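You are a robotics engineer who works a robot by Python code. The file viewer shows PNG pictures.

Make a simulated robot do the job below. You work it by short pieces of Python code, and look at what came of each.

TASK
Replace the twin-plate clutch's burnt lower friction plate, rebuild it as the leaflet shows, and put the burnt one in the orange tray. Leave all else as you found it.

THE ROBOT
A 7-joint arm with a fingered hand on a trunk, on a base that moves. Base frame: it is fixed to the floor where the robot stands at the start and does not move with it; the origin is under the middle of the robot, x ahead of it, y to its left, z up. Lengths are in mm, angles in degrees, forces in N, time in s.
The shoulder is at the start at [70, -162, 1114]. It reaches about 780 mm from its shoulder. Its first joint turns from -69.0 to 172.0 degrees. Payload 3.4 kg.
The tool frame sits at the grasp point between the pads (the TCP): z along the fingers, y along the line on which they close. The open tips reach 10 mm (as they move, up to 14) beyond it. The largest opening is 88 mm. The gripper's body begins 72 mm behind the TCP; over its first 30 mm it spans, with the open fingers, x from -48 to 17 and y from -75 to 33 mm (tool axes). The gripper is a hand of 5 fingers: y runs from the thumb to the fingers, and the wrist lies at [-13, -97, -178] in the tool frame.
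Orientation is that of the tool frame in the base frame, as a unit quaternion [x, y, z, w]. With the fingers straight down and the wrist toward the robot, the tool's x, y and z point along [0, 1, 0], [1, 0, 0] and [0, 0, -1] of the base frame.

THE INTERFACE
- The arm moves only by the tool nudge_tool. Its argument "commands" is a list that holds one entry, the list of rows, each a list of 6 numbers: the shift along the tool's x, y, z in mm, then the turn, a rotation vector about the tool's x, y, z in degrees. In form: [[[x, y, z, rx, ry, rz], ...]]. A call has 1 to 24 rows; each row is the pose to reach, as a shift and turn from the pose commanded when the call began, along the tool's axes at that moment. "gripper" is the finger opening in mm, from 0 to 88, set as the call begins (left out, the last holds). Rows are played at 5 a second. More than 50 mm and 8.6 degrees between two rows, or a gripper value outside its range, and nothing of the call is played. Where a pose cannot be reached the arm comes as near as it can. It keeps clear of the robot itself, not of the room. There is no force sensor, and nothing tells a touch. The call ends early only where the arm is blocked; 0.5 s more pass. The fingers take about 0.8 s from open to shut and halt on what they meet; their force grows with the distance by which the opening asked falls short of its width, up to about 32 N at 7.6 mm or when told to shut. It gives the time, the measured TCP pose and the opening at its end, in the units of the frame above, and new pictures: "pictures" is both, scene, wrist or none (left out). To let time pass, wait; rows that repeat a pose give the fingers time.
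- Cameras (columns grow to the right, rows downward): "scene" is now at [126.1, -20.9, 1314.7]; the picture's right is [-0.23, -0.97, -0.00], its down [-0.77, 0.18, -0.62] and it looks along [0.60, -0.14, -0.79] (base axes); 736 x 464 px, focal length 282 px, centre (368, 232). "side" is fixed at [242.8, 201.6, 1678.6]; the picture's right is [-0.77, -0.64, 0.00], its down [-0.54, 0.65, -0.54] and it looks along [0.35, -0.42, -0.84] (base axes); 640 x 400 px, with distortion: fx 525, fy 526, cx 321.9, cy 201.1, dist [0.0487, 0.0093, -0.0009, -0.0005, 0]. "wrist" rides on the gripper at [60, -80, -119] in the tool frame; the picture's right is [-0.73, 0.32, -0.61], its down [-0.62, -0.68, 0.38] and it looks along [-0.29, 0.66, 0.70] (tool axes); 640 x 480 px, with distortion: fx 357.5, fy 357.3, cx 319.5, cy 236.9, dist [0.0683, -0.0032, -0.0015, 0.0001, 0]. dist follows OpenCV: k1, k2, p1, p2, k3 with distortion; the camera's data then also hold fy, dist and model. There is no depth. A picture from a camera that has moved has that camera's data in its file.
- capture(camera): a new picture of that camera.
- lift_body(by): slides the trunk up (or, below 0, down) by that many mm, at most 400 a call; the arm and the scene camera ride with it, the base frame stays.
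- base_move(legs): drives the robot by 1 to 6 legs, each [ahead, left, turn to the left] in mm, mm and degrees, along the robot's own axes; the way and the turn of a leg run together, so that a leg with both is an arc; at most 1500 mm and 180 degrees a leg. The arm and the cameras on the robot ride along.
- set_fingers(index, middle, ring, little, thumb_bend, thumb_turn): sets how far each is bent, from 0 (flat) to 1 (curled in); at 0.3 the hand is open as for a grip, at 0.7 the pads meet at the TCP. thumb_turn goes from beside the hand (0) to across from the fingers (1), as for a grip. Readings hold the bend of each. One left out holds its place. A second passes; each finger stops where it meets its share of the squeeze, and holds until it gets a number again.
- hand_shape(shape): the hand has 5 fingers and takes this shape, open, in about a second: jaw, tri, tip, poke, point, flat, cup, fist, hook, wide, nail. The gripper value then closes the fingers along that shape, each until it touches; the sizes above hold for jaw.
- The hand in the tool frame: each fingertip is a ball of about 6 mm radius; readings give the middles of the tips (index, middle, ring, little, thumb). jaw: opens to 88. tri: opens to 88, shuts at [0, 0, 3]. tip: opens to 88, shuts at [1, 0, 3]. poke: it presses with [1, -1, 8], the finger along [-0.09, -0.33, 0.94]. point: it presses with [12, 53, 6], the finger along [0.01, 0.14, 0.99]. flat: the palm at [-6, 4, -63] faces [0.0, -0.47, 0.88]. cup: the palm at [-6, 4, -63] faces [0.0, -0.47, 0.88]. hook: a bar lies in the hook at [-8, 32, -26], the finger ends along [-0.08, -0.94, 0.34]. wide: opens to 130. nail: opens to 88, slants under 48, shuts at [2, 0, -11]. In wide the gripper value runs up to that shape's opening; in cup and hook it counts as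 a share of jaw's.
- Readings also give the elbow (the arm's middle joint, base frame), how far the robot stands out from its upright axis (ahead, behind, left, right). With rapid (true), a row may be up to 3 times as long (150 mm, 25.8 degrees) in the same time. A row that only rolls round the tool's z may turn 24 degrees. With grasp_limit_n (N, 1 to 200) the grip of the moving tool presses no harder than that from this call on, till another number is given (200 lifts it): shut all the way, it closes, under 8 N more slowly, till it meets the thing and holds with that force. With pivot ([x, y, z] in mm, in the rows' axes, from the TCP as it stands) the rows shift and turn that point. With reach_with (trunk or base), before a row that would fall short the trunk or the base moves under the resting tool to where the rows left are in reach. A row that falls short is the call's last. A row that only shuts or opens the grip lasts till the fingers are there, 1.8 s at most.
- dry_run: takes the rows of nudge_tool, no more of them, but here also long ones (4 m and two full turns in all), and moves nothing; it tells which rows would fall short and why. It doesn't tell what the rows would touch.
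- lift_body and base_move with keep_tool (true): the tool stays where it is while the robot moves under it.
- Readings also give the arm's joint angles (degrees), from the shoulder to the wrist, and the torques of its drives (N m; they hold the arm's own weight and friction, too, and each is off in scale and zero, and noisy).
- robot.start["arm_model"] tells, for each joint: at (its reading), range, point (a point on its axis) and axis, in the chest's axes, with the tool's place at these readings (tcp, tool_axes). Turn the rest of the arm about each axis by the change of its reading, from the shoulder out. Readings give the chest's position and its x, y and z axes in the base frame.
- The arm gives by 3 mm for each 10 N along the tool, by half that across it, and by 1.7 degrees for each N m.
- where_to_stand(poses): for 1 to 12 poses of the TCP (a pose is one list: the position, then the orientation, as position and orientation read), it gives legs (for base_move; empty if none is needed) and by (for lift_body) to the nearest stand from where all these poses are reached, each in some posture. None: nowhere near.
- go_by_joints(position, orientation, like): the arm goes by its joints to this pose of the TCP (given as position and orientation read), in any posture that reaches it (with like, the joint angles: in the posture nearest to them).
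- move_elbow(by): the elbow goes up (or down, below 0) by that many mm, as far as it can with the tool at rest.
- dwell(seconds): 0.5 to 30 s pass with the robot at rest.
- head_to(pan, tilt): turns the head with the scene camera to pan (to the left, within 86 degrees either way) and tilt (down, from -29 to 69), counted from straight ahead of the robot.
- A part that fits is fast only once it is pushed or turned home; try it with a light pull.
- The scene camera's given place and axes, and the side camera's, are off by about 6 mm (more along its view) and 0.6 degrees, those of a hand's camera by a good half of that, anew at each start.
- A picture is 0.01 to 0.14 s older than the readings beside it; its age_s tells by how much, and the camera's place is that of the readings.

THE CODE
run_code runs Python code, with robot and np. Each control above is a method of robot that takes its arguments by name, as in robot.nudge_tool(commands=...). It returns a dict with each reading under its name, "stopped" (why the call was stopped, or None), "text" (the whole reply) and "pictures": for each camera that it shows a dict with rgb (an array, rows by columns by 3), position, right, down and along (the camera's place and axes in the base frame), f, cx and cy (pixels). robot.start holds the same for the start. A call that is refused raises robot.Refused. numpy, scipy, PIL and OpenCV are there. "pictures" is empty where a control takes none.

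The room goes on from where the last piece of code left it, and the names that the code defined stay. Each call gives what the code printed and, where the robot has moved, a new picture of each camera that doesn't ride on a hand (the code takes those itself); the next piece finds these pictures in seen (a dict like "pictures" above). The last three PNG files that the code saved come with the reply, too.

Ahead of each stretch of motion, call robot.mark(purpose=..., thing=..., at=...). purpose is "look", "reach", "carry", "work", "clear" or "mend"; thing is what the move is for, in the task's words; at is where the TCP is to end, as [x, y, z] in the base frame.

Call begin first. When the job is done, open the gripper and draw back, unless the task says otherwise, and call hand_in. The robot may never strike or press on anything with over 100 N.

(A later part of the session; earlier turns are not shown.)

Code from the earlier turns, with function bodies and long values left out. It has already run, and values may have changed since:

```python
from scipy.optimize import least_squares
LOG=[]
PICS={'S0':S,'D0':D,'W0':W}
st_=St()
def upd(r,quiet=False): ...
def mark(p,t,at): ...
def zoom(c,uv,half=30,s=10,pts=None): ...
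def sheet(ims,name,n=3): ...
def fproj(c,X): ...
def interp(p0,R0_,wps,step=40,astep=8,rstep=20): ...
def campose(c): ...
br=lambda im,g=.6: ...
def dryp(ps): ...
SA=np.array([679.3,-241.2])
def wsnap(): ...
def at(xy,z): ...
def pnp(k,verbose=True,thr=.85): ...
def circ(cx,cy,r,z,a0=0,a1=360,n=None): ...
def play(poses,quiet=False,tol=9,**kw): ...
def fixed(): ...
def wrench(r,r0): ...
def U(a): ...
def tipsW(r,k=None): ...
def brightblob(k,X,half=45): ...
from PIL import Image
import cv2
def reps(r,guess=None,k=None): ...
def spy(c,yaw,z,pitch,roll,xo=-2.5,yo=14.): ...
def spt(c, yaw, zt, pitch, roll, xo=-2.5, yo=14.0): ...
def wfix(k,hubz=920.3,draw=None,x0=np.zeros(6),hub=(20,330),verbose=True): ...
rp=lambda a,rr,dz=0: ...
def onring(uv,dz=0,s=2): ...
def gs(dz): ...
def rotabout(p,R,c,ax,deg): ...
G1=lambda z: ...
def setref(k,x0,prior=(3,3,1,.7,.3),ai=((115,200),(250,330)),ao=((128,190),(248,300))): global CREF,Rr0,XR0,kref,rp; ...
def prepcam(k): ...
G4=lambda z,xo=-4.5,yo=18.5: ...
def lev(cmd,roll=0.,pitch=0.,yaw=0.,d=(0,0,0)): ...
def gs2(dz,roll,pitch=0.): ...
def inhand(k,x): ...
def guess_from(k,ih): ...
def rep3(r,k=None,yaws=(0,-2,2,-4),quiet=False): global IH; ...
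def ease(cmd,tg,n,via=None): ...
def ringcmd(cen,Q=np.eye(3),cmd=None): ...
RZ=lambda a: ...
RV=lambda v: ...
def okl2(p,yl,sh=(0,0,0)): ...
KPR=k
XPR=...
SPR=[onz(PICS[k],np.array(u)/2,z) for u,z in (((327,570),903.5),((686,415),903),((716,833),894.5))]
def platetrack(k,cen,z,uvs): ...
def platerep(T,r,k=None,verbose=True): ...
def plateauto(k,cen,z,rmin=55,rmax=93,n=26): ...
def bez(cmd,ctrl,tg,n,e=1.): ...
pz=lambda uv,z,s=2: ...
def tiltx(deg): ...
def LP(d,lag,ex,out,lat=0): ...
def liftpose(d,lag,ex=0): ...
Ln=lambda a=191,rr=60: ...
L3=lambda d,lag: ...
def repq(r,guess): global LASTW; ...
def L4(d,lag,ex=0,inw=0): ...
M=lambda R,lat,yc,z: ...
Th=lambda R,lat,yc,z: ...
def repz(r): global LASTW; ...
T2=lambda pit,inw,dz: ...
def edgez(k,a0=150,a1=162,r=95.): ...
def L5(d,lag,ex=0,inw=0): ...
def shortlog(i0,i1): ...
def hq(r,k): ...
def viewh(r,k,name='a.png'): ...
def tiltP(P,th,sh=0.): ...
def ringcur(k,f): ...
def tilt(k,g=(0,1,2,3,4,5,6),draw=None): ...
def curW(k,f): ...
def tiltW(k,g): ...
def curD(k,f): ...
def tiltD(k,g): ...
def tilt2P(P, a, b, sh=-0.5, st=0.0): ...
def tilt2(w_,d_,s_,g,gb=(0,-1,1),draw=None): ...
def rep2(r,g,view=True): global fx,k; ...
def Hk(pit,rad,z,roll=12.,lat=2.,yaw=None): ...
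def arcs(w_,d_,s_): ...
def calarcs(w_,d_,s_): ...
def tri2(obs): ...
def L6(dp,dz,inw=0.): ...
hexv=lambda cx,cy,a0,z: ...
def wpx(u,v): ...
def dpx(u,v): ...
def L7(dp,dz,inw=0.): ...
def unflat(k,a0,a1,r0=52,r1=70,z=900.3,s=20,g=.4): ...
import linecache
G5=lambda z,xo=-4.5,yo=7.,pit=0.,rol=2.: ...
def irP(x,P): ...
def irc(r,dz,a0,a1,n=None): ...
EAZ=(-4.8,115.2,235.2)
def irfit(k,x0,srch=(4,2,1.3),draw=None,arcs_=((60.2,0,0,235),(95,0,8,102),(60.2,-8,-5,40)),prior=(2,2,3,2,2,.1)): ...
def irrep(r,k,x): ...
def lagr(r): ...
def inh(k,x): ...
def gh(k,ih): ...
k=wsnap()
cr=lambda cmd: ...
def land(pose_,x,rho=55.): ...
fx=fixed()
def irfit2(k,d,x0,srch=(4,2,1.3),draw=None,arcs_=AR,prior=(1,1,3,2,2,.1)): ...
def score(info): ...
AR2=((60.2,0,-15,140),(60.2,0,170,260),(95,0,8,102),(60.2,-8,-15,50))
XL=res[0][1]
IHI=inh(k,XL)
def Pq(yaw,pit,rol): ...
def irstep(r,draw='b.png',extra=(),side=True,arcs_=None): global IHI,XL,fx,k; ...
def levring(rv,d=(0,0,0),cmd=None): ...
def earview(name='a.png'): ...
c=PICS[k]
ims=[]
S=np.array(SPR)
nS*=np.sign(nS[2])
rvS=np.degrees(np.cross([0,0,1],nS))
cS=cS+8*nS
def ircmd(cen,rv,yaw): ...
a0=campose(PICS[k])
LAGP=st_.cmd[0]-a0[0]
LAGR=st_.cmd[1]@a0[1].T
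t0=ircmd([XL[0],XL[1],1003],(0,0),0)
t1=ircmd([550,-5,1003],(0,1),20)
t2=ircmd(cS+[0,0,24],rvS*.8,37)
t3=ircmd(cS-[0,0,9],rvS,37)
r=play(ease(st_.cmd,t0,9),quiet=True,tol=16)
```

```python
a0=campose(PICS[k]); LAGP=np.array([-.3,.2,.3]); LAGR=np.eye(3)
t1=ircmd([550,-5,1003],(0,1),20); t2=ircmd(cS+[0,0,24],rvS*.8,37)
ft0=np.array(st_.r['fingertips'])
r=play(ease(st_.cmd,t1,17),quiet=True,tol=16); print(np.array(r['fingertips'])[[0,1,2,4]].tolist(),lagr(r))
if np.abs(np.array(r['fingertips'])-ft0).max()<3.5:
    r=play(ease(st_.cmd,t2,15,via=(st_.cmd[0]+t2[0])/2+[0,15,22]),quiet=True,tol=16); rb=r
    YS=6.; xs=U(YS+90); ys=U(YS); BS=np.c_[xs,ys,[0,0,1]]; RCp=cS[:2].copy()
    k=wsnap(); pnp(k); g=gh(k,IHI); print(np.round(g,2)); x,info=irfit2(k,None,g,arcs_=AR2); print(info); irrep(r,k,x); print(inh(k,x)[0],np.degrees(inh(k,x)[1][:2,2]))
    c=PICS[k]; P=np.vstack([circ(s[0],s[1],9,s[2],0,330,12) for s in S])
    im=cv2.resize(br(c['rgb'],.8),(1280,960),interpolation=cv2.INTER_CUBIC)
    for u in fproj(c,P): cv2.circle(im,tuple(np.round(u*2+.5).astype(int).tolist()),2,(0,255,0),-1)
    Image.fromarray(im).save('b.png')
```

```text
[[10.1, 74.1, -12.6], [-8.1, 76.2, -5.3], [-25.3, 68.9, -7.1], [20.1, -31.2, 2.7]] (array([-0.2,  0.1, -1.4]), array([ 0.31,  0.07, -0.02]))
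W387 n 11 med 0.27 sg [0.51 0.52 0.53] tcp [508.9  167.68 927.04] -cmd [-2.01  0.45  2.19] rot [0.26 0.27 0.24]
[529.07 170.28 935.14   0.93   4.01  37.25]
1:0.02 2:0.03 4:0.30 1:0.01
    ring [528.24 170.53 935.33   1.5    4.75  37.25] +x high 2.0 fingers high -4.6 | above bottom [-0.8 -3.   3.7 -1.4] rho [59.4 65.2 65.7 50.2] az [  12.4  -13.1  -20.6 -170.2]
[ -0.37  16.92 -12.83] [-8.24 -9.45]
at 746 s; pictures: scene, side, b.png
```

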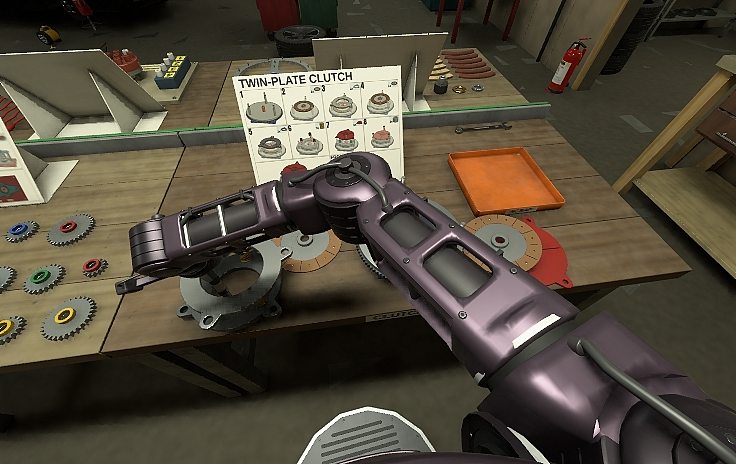

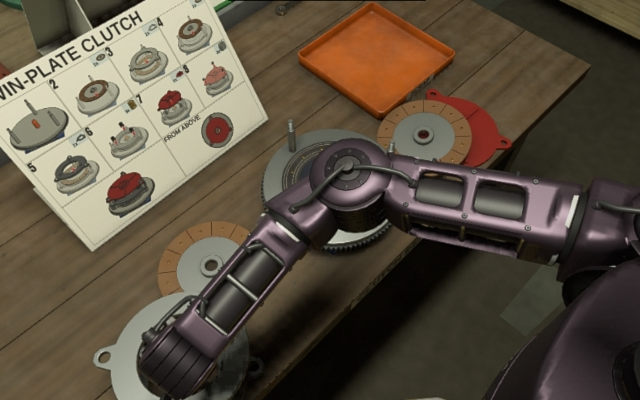

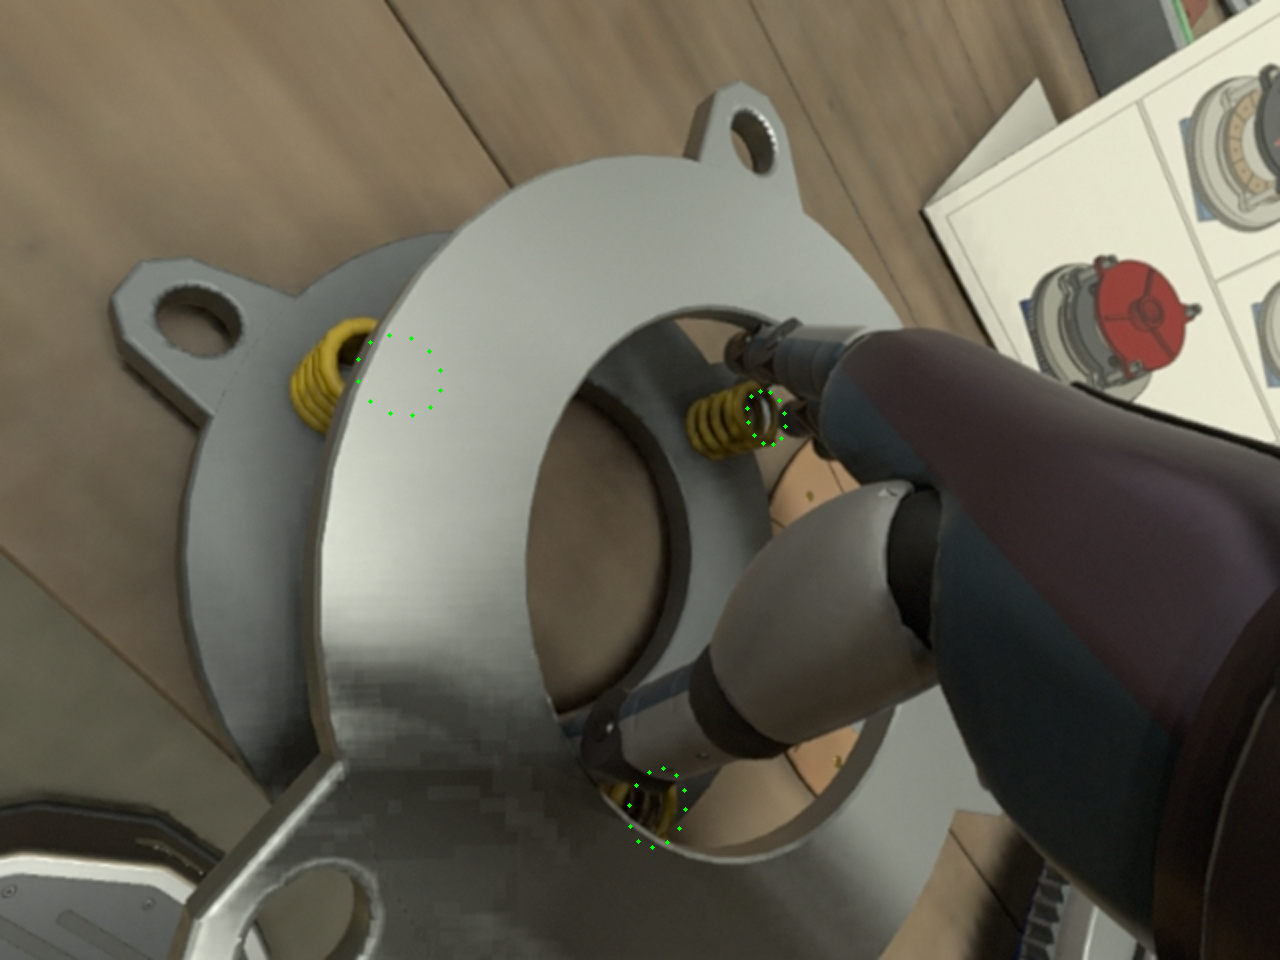

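```python
print(np.array(r['fingertips']).tolist(),r['bend'],r['joint angles'],LOG[-2]['joint angles'],LOG[-3]['joint angles'])
c=PICS[k]
inn=np.array([(700,307),(640,327),(580,385),(541,470),(527,560),(535,660),(560,745),(610,810),(670,851),(730,862),(800,845),(860,790),(890,720)])/2-.25
out=np.array([(690,160),(620,156),(540,175),(470,225),(410,300),(360,390),(330,490),(321,600),(326,700),(830,228),(880,290)])/2-.25
hol=[np.array([(735,112),(760,112),(777,145),(770,173),(752,170),(733,135)])/2-.25,np.array([(330,858),(370,880),(380,925),(270,885),(240,935)])/2-.25]
def cdist(P,uv):
    q=fproj(c,P); return np.min(np.linalg.norm(q[None]-uv[:,None],axis=2),axis=1)
def res(x):
    e=[cdist(irP(x,circ(0,0,60.5,0,0,360,1500)),inn),cdist(irP(x,circ(0,0,94.7,0,0,360,2000)),out)]
    for h,a in zip(hol,(-4.8,115.2)): e.append(cdist(irP(x,circ(*(105*U(a))[:2],8,0,0,360,300)),h)*.5)
    return np.concatenate(e)
best=None
for t in ((0,4),(8,0),(15,4),(8,-8)):
    o=least_squares(res,np.r_[g[:3],t,37],loss='soft_l1',diff_step=None,x_scale=1.)
    o2=__import__('scipy.optimize').optimize.minimize(lambda x:np.sum(np.sqrt(1+res(x)**2)),o.x,method='Powell',options=dict(xtol=.01,ftol=1e-4,maxfev=1500))
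    print(np.round(o2.x,1),round(o2.fun,1))
    if best is None or o2.fun<best[0]: best=(o2.fun,o2.x)
x,info=irfit2(k,None,best[1],arcs_=AR2,draw=('b.png',1100),prior=(2,2,3,2,2,.1)); print(info); irrep(r,k,x); print(inh(k,x)[0],np.degrees(inh(k,x)[1][:2,2]))
```

```text
[[7.2, 76.4, -15.0], [-20.2, 79.9, -9.3], [-29.1, 76.1, -14.2], [-44.8, 62.7, -31.3], [-2.1, -30.8, 5.2]] [0.05, 0.07, 0.07, 0.01, 0.34, 1.0] [83.1, -13.6, -103.6, 75.0, 62.6, -80.8, 86.5] [109.9, 8.2, -120.9, 104.7, 78.8, -72.2, 106.9] [110.8, 42.2, -126.1, 110.5, 70.6, -75.4, 100.2]
[533.4 154.  938.8   1.5   0.8  45.4] 55.0
[533.4 153.9 938.7   1.6   0.7  45.5] 54.9
[533.5 154.  938.8   1.4   0.8  45.5] 55.0
[533.4 154.  938.8   1.6   0.8  45.6] 54.9
57:0.22 26:0.18 20:0.49 11:0.60
    ring [533.93 154.38 937.99   0.85   0.97  45.52] +x high 0.9 fingers high -0.9 | above bottom [ -7.4 -10.4  -3.6  -1.2] rho [59.2 57.  55.8 56.1] az [ 29.3   1.5  -7.2 172.1]
[-17.27  20.33 -14.55] [ -7.17 -13.09]
at 746 s; pictures: b.png
```

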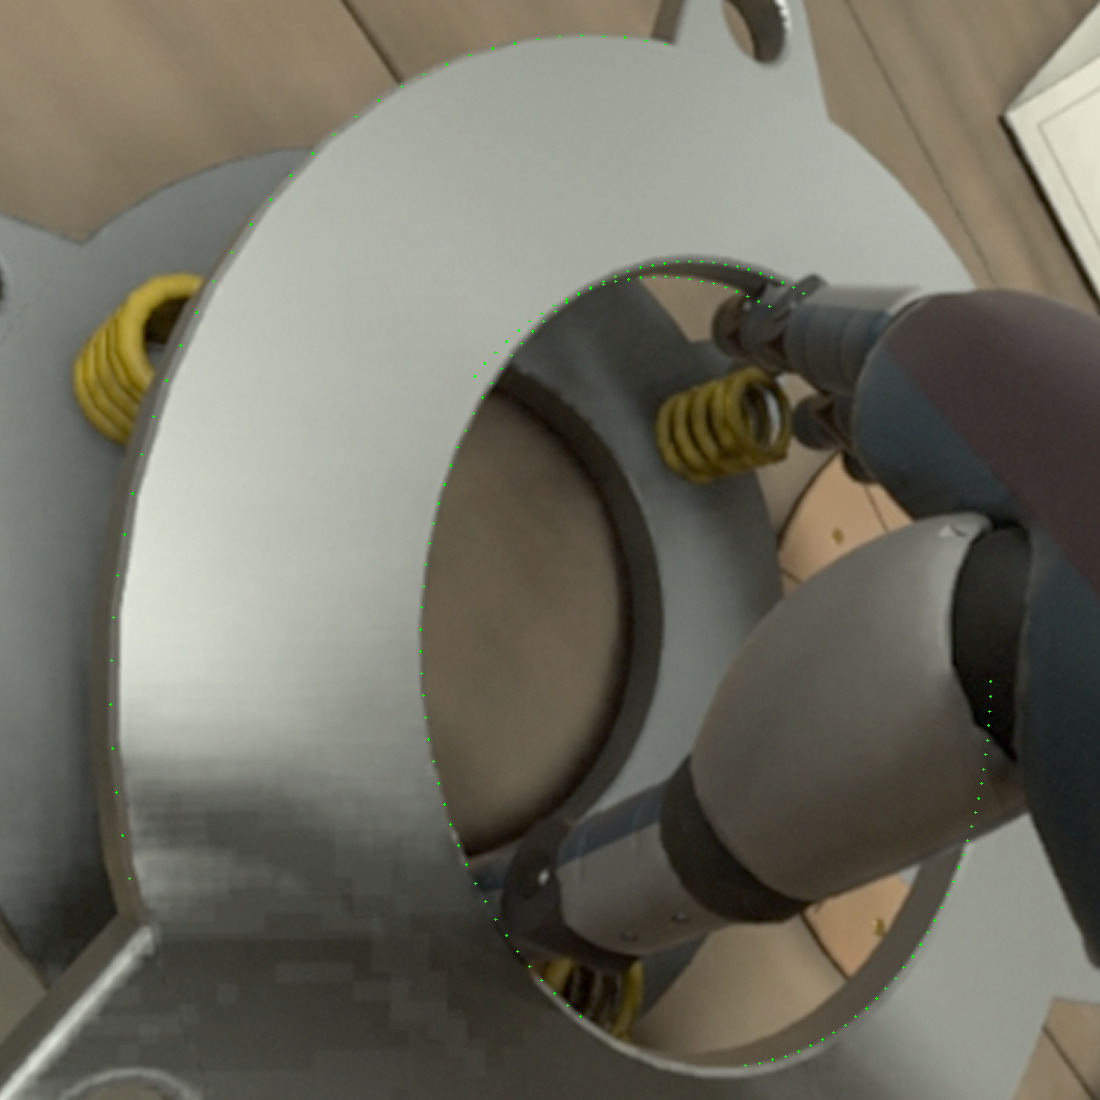

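```python
XL=x.copy(); IHI=inh(k,x); a0=campose(PICS[k]); LAGP=st_.cmd[0]-a0[0]; LAGR=st_.cmd[1]@a0[1].T
ta=ircmd([cS[0],cS[1],917],(.85,1.5),45.5); tb=ircmd(cS+[0,0,-1],rvS*.9,45.5); tc=ircmd(cS+[0,0,-7],rvS,45.5)
print(dryp([ta,tb,tc])[:30])
ps=ease(st_.cmd,ta,8)+interp(*ta,[tb,tc],step=2.4,astep=.9)
r=play(ps,quiet=True,tol=16)
k=wsnap(); pnp(k); print(np.array(r['fingertips'])[[0,1,2,4]].tolist(),lagr(r),np.round(wrench(r,rb)[0][:3],1))
best=None
for g in (gh(k,IHI),np.r_[cS,rvS[:2],45.5],np.r_[cS+[0,0,2],rvS[:2],45.5],np.r_[cS-[0,0,2],rvS[:2],45.5]):
    x,info=irfit2(k,None,g,arcs_=AR2,prior=(2,2,3,2,2,.1)); print(np.round(x,1),info)
    if best is None or score(info)>best[0]: best=(score(info),x)
x=best[1]; irrep(r,k,x)
Image.fromarray(br(PICS[k]['rgb'],.8)).resize((1280,960),Image.LANCZOS).save('b.png')
```

```text
every row is in reach
fingerti
W388 n 4 med 0.15 sg [0.52 0.53 0.57] tcp [507.92 182.86 894.94] -cmd [0.25 0.43 4.7 ] rot [ 0.03 -1.53  0.11]
[[5.9, 77.6, -17.0], [-18.4, 86.4, -15.1], [-27.1, 82.4, -22.3], [-22.8, -28.4, 0.8]] (array([-1.9, -0.2, -4.8]), array([-1.52, -0.07,  0.15])) [-0.7  3.3 -9.8]
[533.6 169.2 903.3  -1.    0.8  45.4] 7:0.23 9:0.40 3:0.16 2:0.28
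[531.2 169.2 909.5   1.9   2.6  45.5] 8:0.37 9:0.20 1:0.07 6:0.47
[530.8 169.  911.9   1.7   3.1  45.5] 11:0.29 14:0.35 4:0.29 8:0.57
[533.  169.9 905.3  -1.2   5.8  45.5] 5:0.40 10:0.51 1:0.08 3:0.18
    ring [530.82 168.95 911.91   1.71   3.1   45.5 ] +x high 2.0 fingers high -2.9 | above bottom [-12.6 -13.   -3.9  -1.6] rho [62.9 67.4 65.9 48.5] az [  26.4    3.8   -2.8 -166.4]
at 749 s; pictures: scene, side, b.png
```

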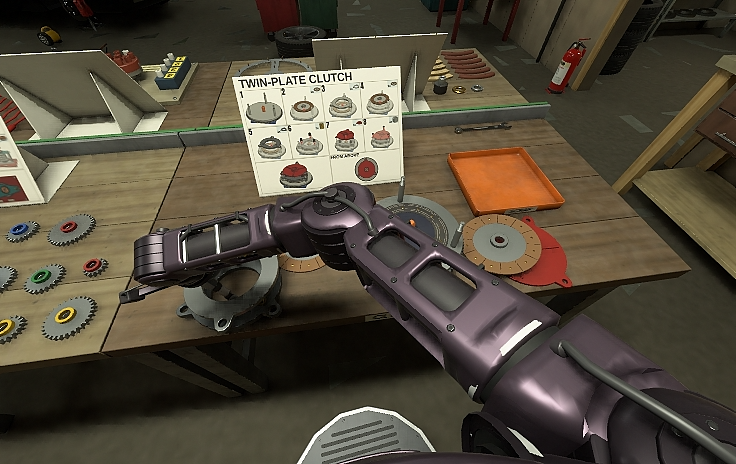

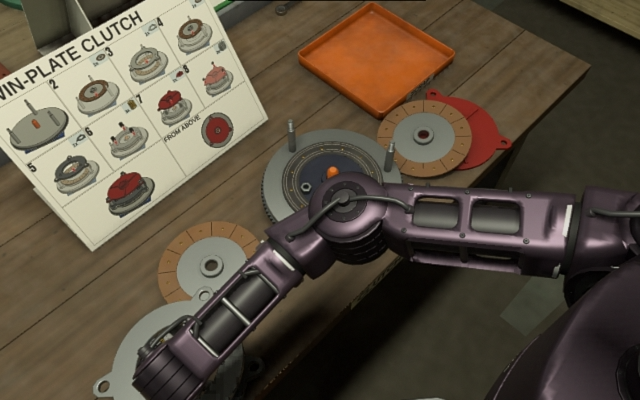

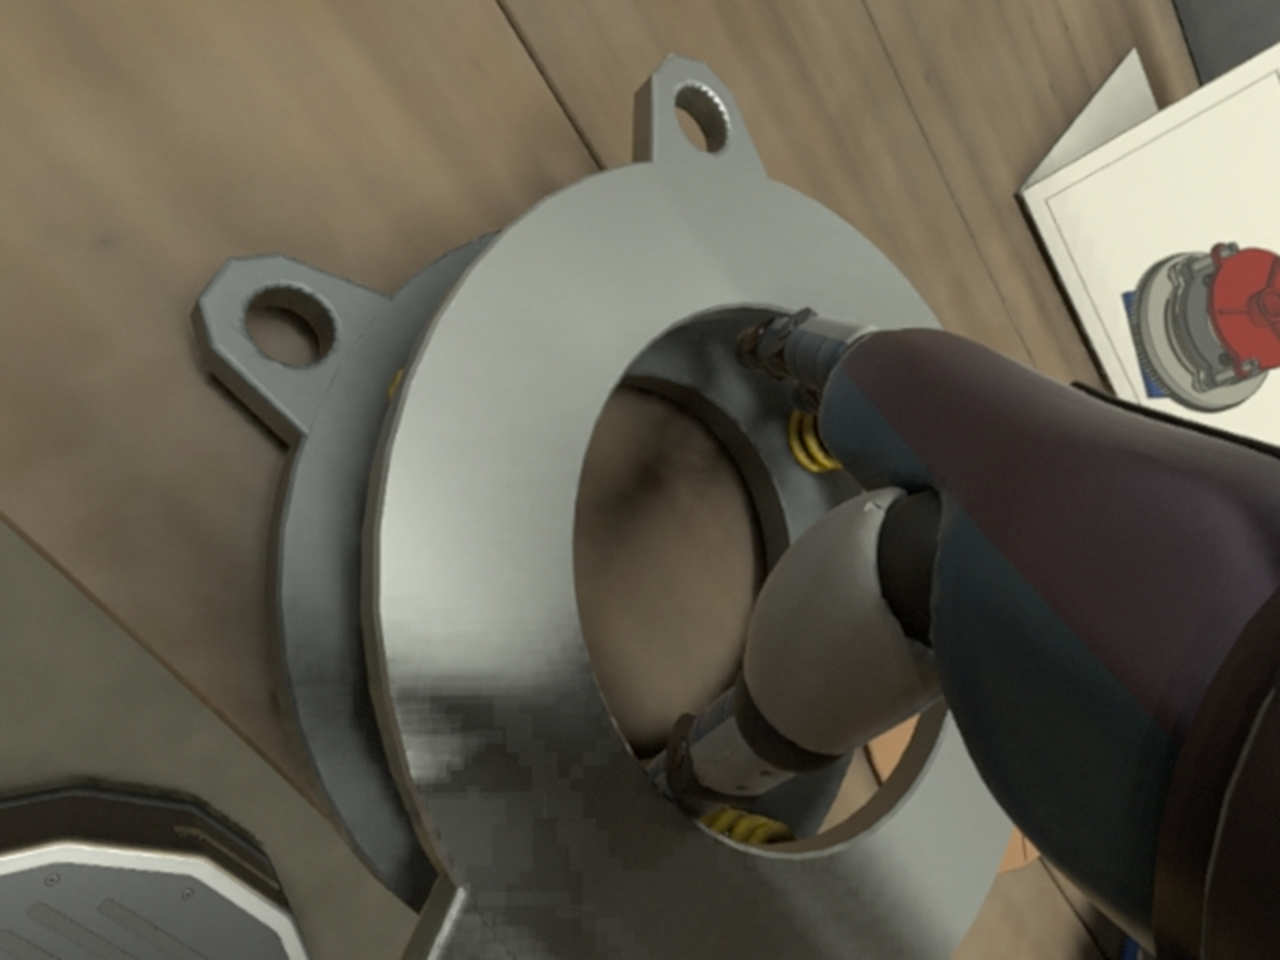

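```python
from scipy.optimize import minimize
def manfit(k,inn,out,hols,g):
    c=PICS[k]; inn=np.array(inn)/2-.25; out=np.array(out)/2-.25
    def cd(P,uv):
        q=fproj(c,P); a=q[:-1]; d=q[1:]-a; w=uv[:,None]-a[None]; t=np.clip((w*d).sum(2)/((d*d).sum(1)+1e-9),0,1); return np.linalg.norm(w-t[...,None]*d,axis=2).min(1)
    def res(x):
        e=[cd(irP(x,circ(0,0,60.5,0,0,360,120)),inn),cd(irP(x,circ(0,0,94.7,0,0,360,160)),out)]
        for h,a in hols: e.append(cd(irP(x,circ(*(105*U(a))[:2],8.3,0,0,360,30)),np.array(h)/2-.25)*.6)
        return np.concatenate(e)
    o=least_squares(res,g,loss='soft_l1',x_scale=1.); return o.x,np.median(o.fun)
inn=[(740,303),(680,321),(625,373),(590,440),(575,520),(577,610),(597,690),(640,765),(700,825),(740,848),(790,857),(850,843),(910,790),(945,720)]
out=[(650,162),(590,178),(510,225),(450,295),(405,380),(382,490),(380,600),(395,700),(425,800),(770,178),(850,222),(930,310)]
hol=[([(683,88),(705,84),(728,115),(727,146),(710,153),(685,135),(676,105)],-4.8)]
for g in ([533,165,909,1,4.6,52],[540,160,909,1,4.6,58]):
    x,e=manfit(k,inn,out,hol,np.array(g,float)); print(np.round(x,1),e)
x,info=irfit2(k,None,x,srch=(2.5,1.3),arcs_=((60.2,0,-25,90),(60.2,0,125,220),(95,0,-60,-18),(95,0,8,102)),draw=('b.png',1100),prior=(2,2,3,2,2,.1)); print(info); irrep(r,k,x)
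L=(S-x[:3])@RV([x[3],x[4],0]); print('springs in ring frame r',np.round(np.hypot(L[:,0],L[:,1]),1),'az',np.round(np.degrees(np.arctan2(L[:,1],L[:,0]))),'z',np.round(L[:,2],1))
T=tipsW(r,k); print(T, 'dist to springs',np.round([[np.linalg.norm((t-s)[:2]) for s in S] for t in T],1))
```

```text
[539.5 164.8 911.8  -2.6   3.1  60.1] 0.5280138761959882
[539.5 164.8 911.8  -2.6   3.1  60.1] 0.5280124855618824
43:0.35 33:0.23 16:0.12 31:0.36
    ring [539.58 164.81 911.15  -2.99   2.73  60.13] +x high -2.7 fingers high -3.0 | above bottom [-10.1 -12.4  -4.   -1.7] rho [58.2 59.2 57.  56.4] az [  35.5   10.2    2.1 -173.3]
springs in ring frame r [69.6 75.3 66.2] az [-138.  108.  -11.] z [-12.6  -5.6 -14.2]
[[586.  197.6 889.1]
 [596.8 174.1 887.5]
 [595.9 166.2 896.4]
 [581.5 148.3 912.4]
 [483.2 157.8 904.5]] dist to springs [[126.9  80.3  49.1]
 [123.  102.2  23.3]
 [118.7 106.5  16.4]
 [ 98.8 109.7  22.7]
 [ 40.5  84.5 120.8]]
at 749 s; pictures: b.png
```

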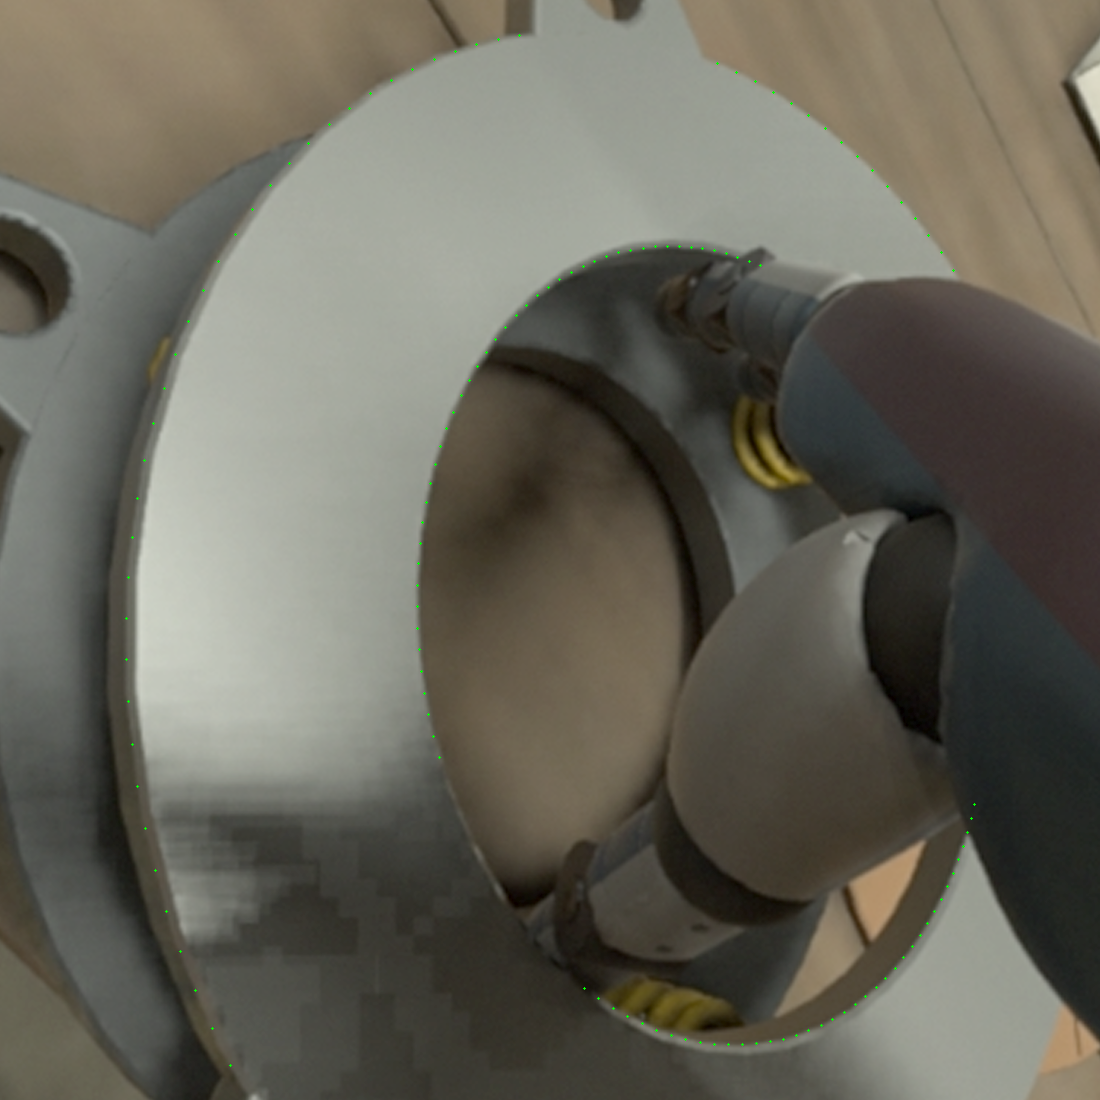

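```python
fx=fixed(); pnp(fx[1],False); d=fx[1]; s_=fx[0]
def holeP(x,a,dz=0,r=8.2,a0=0,a1=345): return irP(x,circ(*(105*U(a))[:2],r,dz,a0,a1,24))
XL=x.copy()
ims=[]
for kk,h,zf in ((s_,59,14),(d,92,9)):
    cc=PICS[kk]; P=np.vstack([irP(x,circ(0,0,60.2,0,0,355,72)),irP(x,circ(0,0,95,0,0,355,72))]+[holeP(x,a) for a in EAZ]); u=np.minimum(fproj(cc,x[None,:3])[0],np.array(cc['rgb'].shape[1::-1])-h)
    ims.append(cv2.resize(br(zoom(cc,u,h,zf,pts=fproj(cc,P)),.6),(950,950),interpolation=cv2.INTER_AREA))
sheet(ims,'a.png',2)
```

```text
at 749 s; pictures: a.png
```

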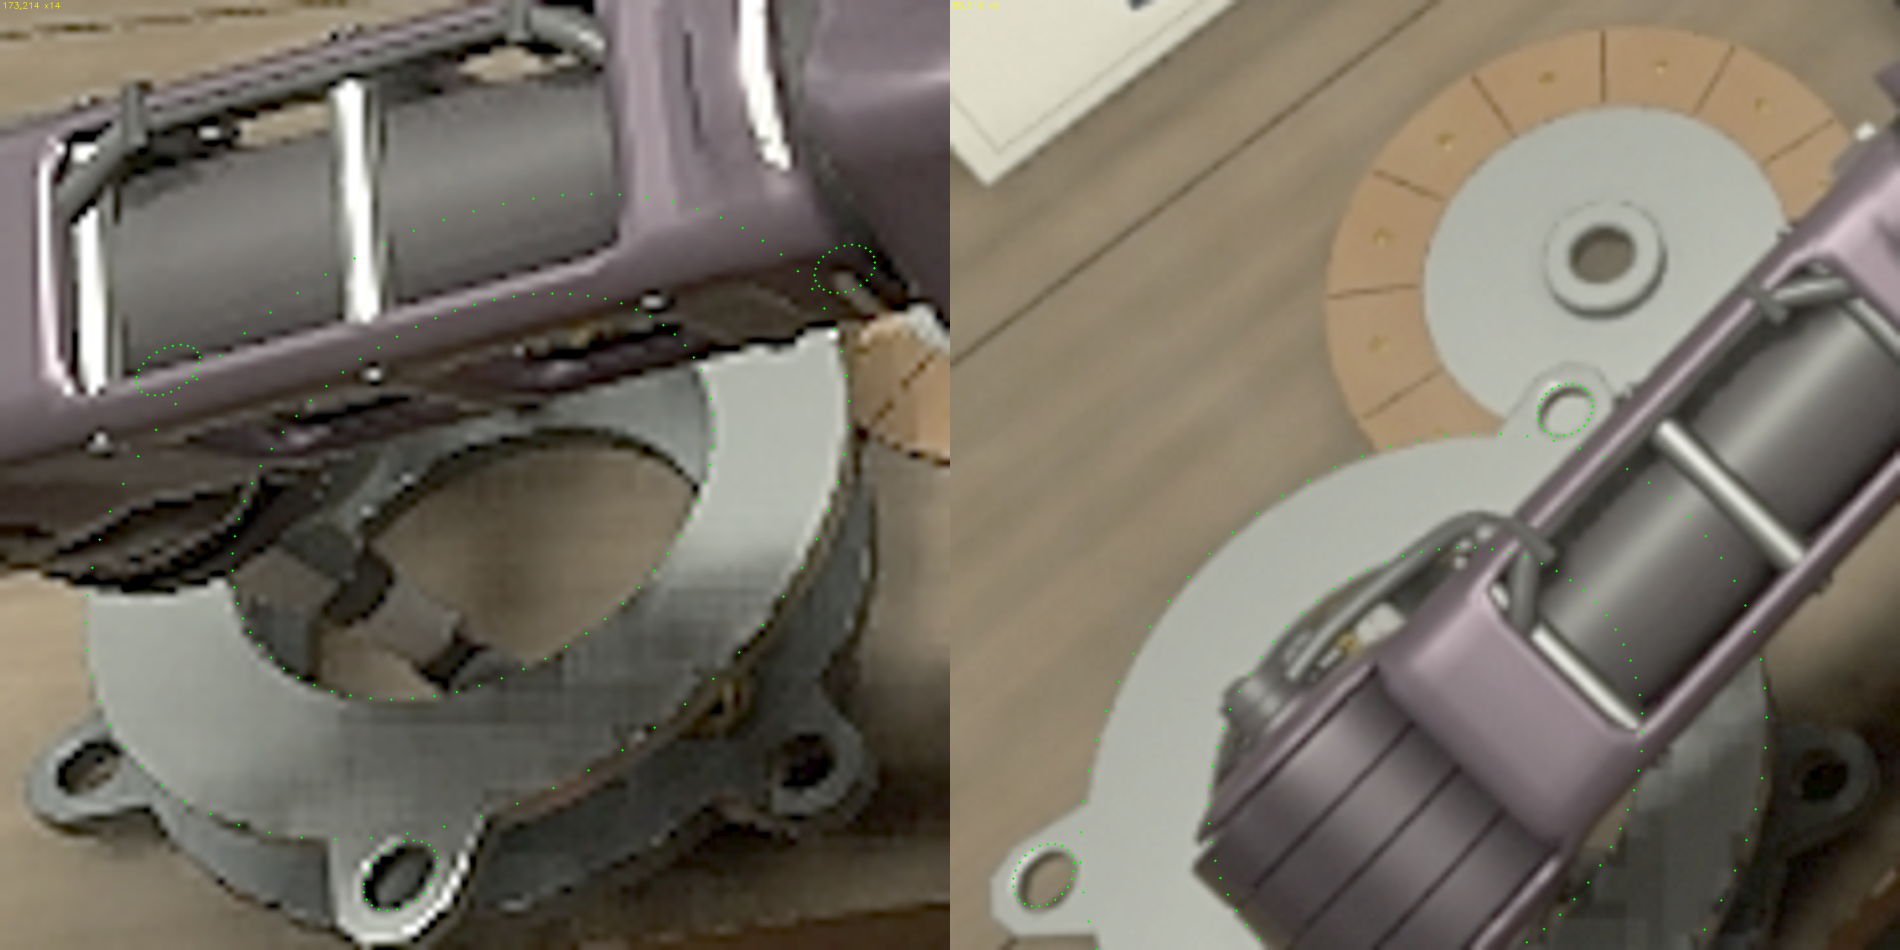

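```python
mark('clear','intermediate ring',at(st_.cmd[0],960))
r=upd(robot.set_fingers(thumb_bend=.64,thumb_turn=1.),True)
k=wsnap(); pnp(k); print(np.array(r['fingertips'])[[0,1,2,4]].tolist(),lagr(r),np.round(wrench(r,rb)[0][:3],1))
ARp=((60.2,0,-25,90),(60.2,0,125,220),(95,0,-60,-18),(95,0,8,102))
def parkfit(k,gs,arcs_=ARp,draw='b.png'):
    best=None
    for g in gs:
        x,info=irfit2(k,None,np.array(g,float),srch=(6,3,1.3),arcs_=arcs_,prior=(4,4,3,2,2,.1))
        if best is None or score(info)>best[0]: best=(score(info),x,info)
    x=best[1]; print(best[2]); irfit2(k,None,x,srch=(1.3,),arcs_=arcs_,draw=(draw,1100),prior=[.01]*6)
    L=(S-x[:3])@RV([x[3],x[4],0]); print('springs in ring frame r',np.round(np.hypot(L[:,0],L[:,1]),1),'z',np.round(L[:,2],1)); return x
gs=[XL]+[np.r_[XL[0]+a,XL[1]+b,908,rvS[:2],XL[5]] for a in (-4,0,4) for b in (-4,0,4)]
x=parkfit(k,gs); irrep(r,k,x)
```

```text
W389 n 5 med 0.28 sg [0.42 0.51 0.42] tcp [507.46 184.24 893.81] -cmd [-0.21  1.82  3.57] rot [-0.16 -1.58  0.3 ]
[[9.0, 76.9, -15.7], [-14.9, 88.5, -15.6], [-25.5, 83.3, -22.8], [16.1, -20.6, 5.0]] (array([-0.5,  0.8, -4.6]), array([-1.4 , -0.27,  0.43])) [  1.    6.6 -16.3]
17:0.32 3:0.30 3:0.45 3:0.71
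springs in ring frame r [67.4 80.9 63.7] z [ -3.9  -6.4 -12.5]
    ring [540.75 158.9  907.7    1.11   0.55  60.13] +x high 1.2 fingers high -0.4 | above bottom [-13.5 -13.5  -3.9  -8.1] rho [61.1 61.  56.6 68. ] az [ 44.5  19.3  10.6 145.6]
at 751 s; pictures: scene, side, b.png
```

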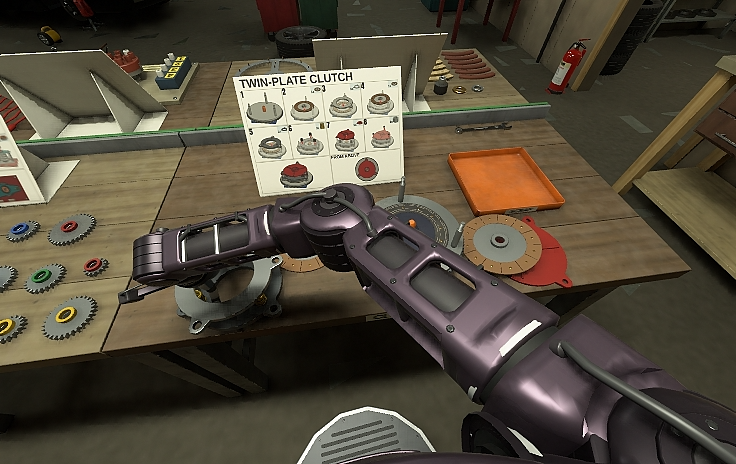

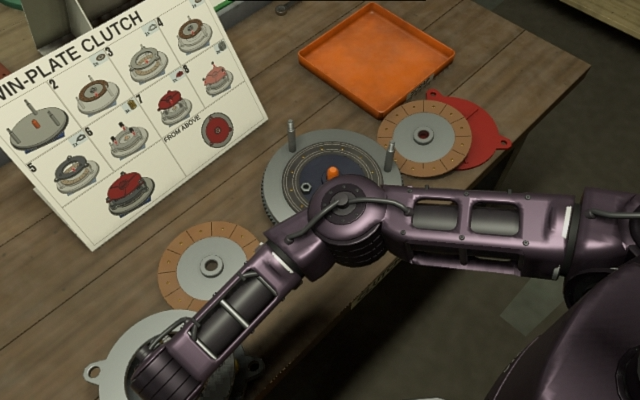

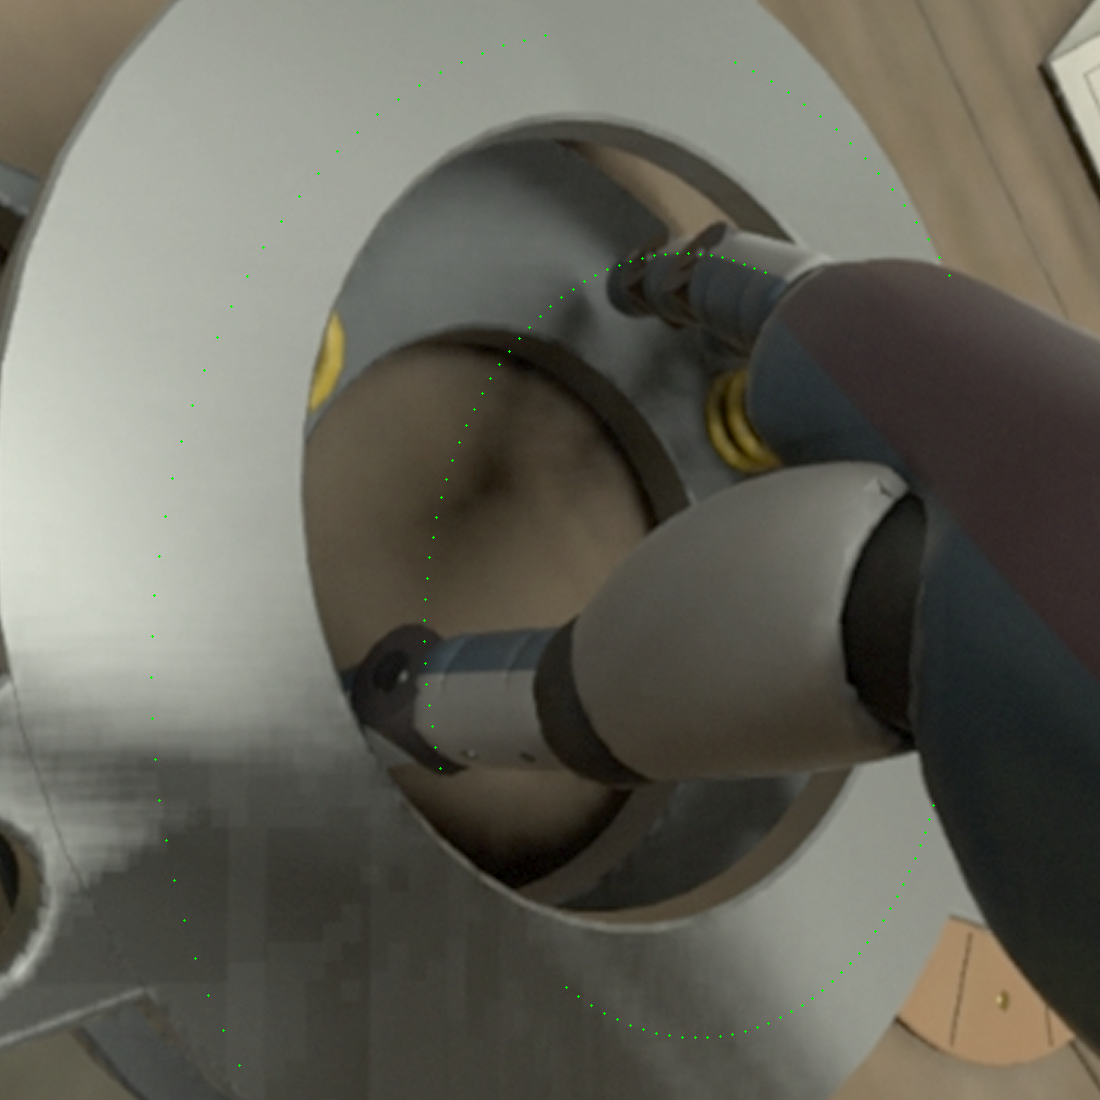

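```python
Image.fromarray(br(PICS[k]['rgb'],.8)).resize((1280,960),Image.LANCZOS).save('b.png')
fx=fixed(); pnp(fx[1],False); d=fx[1]; s_=fx[0]
ims=[]
for kk,h,zf in ((s_,66,14),(d,100,9)):
    cc=PICS[kk]; P=np.vstack([circ(s[0],s[1],10,s[2],0,330,12) for s in S]); u=np.minimum(fproj(cc,XL[None,:3])[0],np.array(cc['rgb'].shape[1::-1])-h)
    ims.append(cv2.resize(br(zoom(cc,u,h,zf,pts=fproj(cc,P)),.6),(950,950),interpolation=cv2.INTER_AREA))
sheet(ims,'a.png',2); print(r['bend'],r['fingertips'])
```

```text
[0.05, 0.01, 0.0, 0.02, 0.32, 0.94] [[9.0, 76.9, -15.7], [-14.9, 88.5, -15.6], [-25.5, 83.3, -22.8], [-44.8, 62.7, -31.3], [16.1, -20.6, 5.0]]
at 751 s; pictures: b.png, a.png
```

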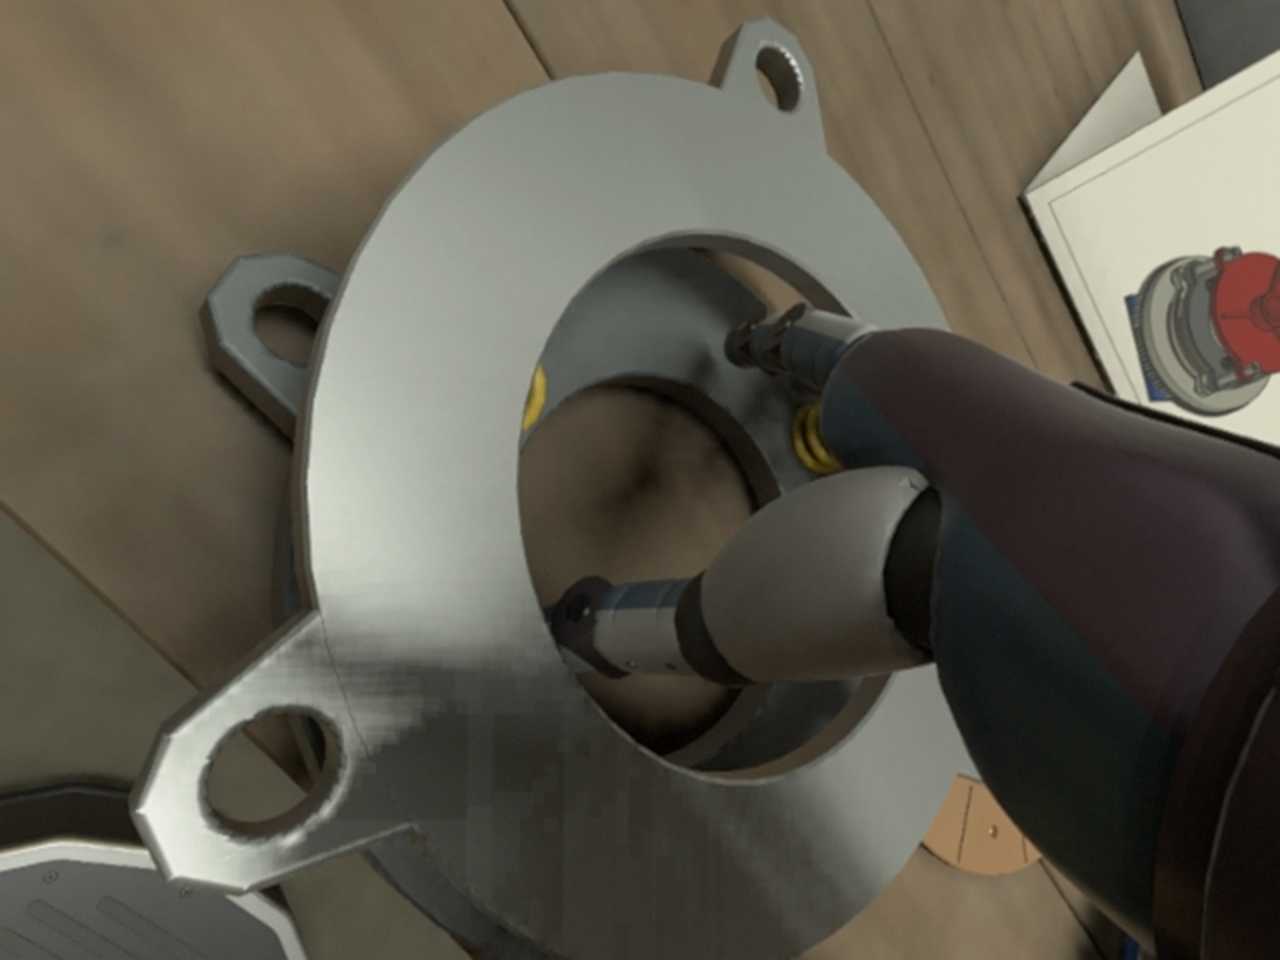

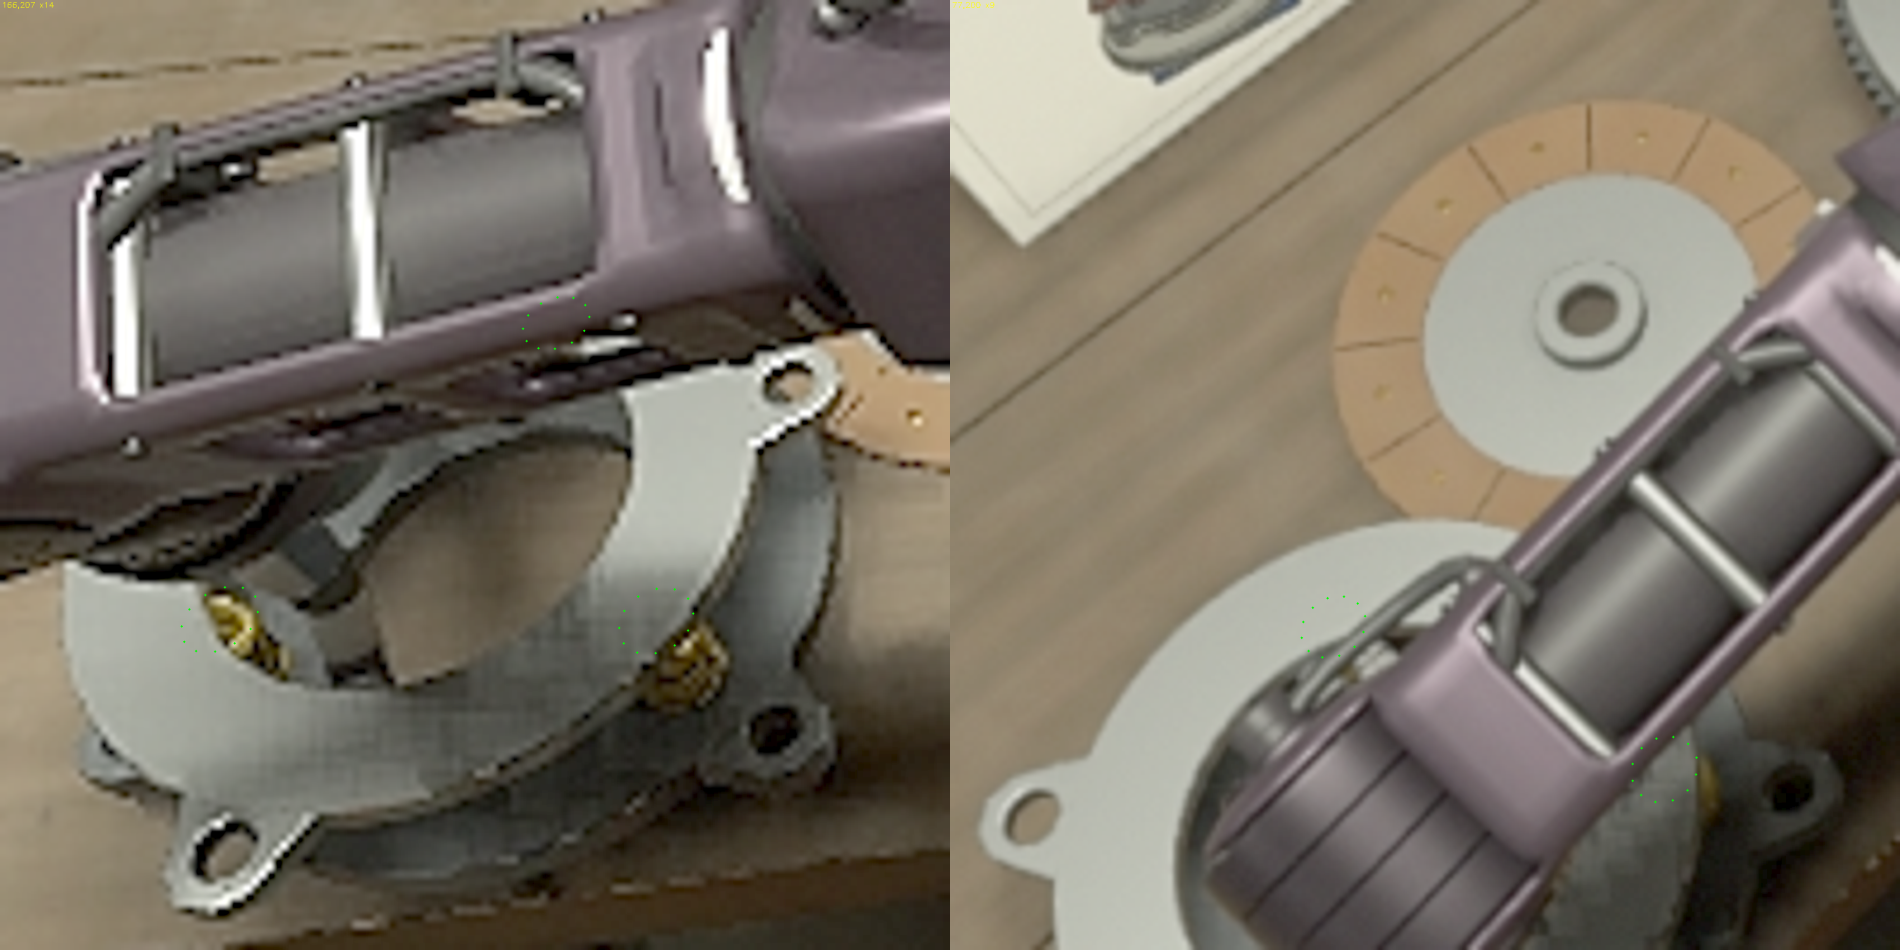

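```python
inn=[(690,230),(630,252),(575,305),(538,370),(520,450),(522,560),(545,640),(590,712),(660,762),(740,785),(810,765),(865,720),(890,680),(770,245),(820,285)]
out=[(715,85),(620,72),(520,95),(430,160),(360,250),(320,350),(307,480),(315,600),(830,157),(890,225),(945,320),(930,830),(860,920)]
hol=[([(760,50),(780,44),(800,70),(800,105),(785,110),(765,85)],-4.8),([(290,706),(335,725),(340,775),(310,820),(255,837),(207,810),(205,765),(240,722)],115.2)]
x,e=manfit(k,inn,out,hol,np.array([540,185,909,1,4.6,37.])); print(np.round(x,1),e)
x,info=irfit2(k,None,x,srch=(2.5,1.3),arcs_=((60.2,0,-25,105),(60.2,0,140,235),(95,0,-50,-18),(95,0,8,102)),draw=('b.png',1100),prior=(2,2,3,2,2,.1)); print(info); irrep(r,k,x); XL=x.copy()
L=(S-x[:3])@RV([x[3],x[4],0]); print('springs in ring frame r',np.round(np.hypot(L[:,0],L[:,1]),1),'az',np.round(np.degrees(np.arctan2(L[:,1],L[:,0]))),'z',np.round(L[:,2],1))
T=tipsW(r,k); print(T, 'dist to springs',np.round([[np.linalg.norm((t-s)[:2]) for s in S] for t in T],1)); print(inh(k,x)[0])
```

```text
[542.1 183.5 908.5  -0.3   0.9  42.2] 0.8113992336747555
46:0.33 32:0.28 12:0.23 21:0.45
    ring [542.68 183.65 907.5   -0.79   0.59  42.22] +x high -0.7 fingers high -0.7 | above bottom [-12.2 -13.   -3.6  -7. ] rho [45.7 55.8 55.5 59.7] az [ 24.2  -4.  -14.5 166.3]
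springs in ring frame r [86. 59. 69.] az [-130.  118.  -27.] z [ -5.5  -4.1 -12.8]
[[584.1 202.1 886.6]
 [598.1 179.5 886. ]
 [596.3 169.6 895.5]
 [581.2 150.  911.4]
 [484.5 197.6 892.9]] dist to springs [[128.3  76.6  54. ]
 [126.7 100.1  28.2]
 [120.5 104.6  19.3]
 [ 99.1 108.2  22.8]
 [ 80.1  49.2 127.8]]
[ -6.43  29.89 -22.21]
at 751 s; pictures: b.png
```

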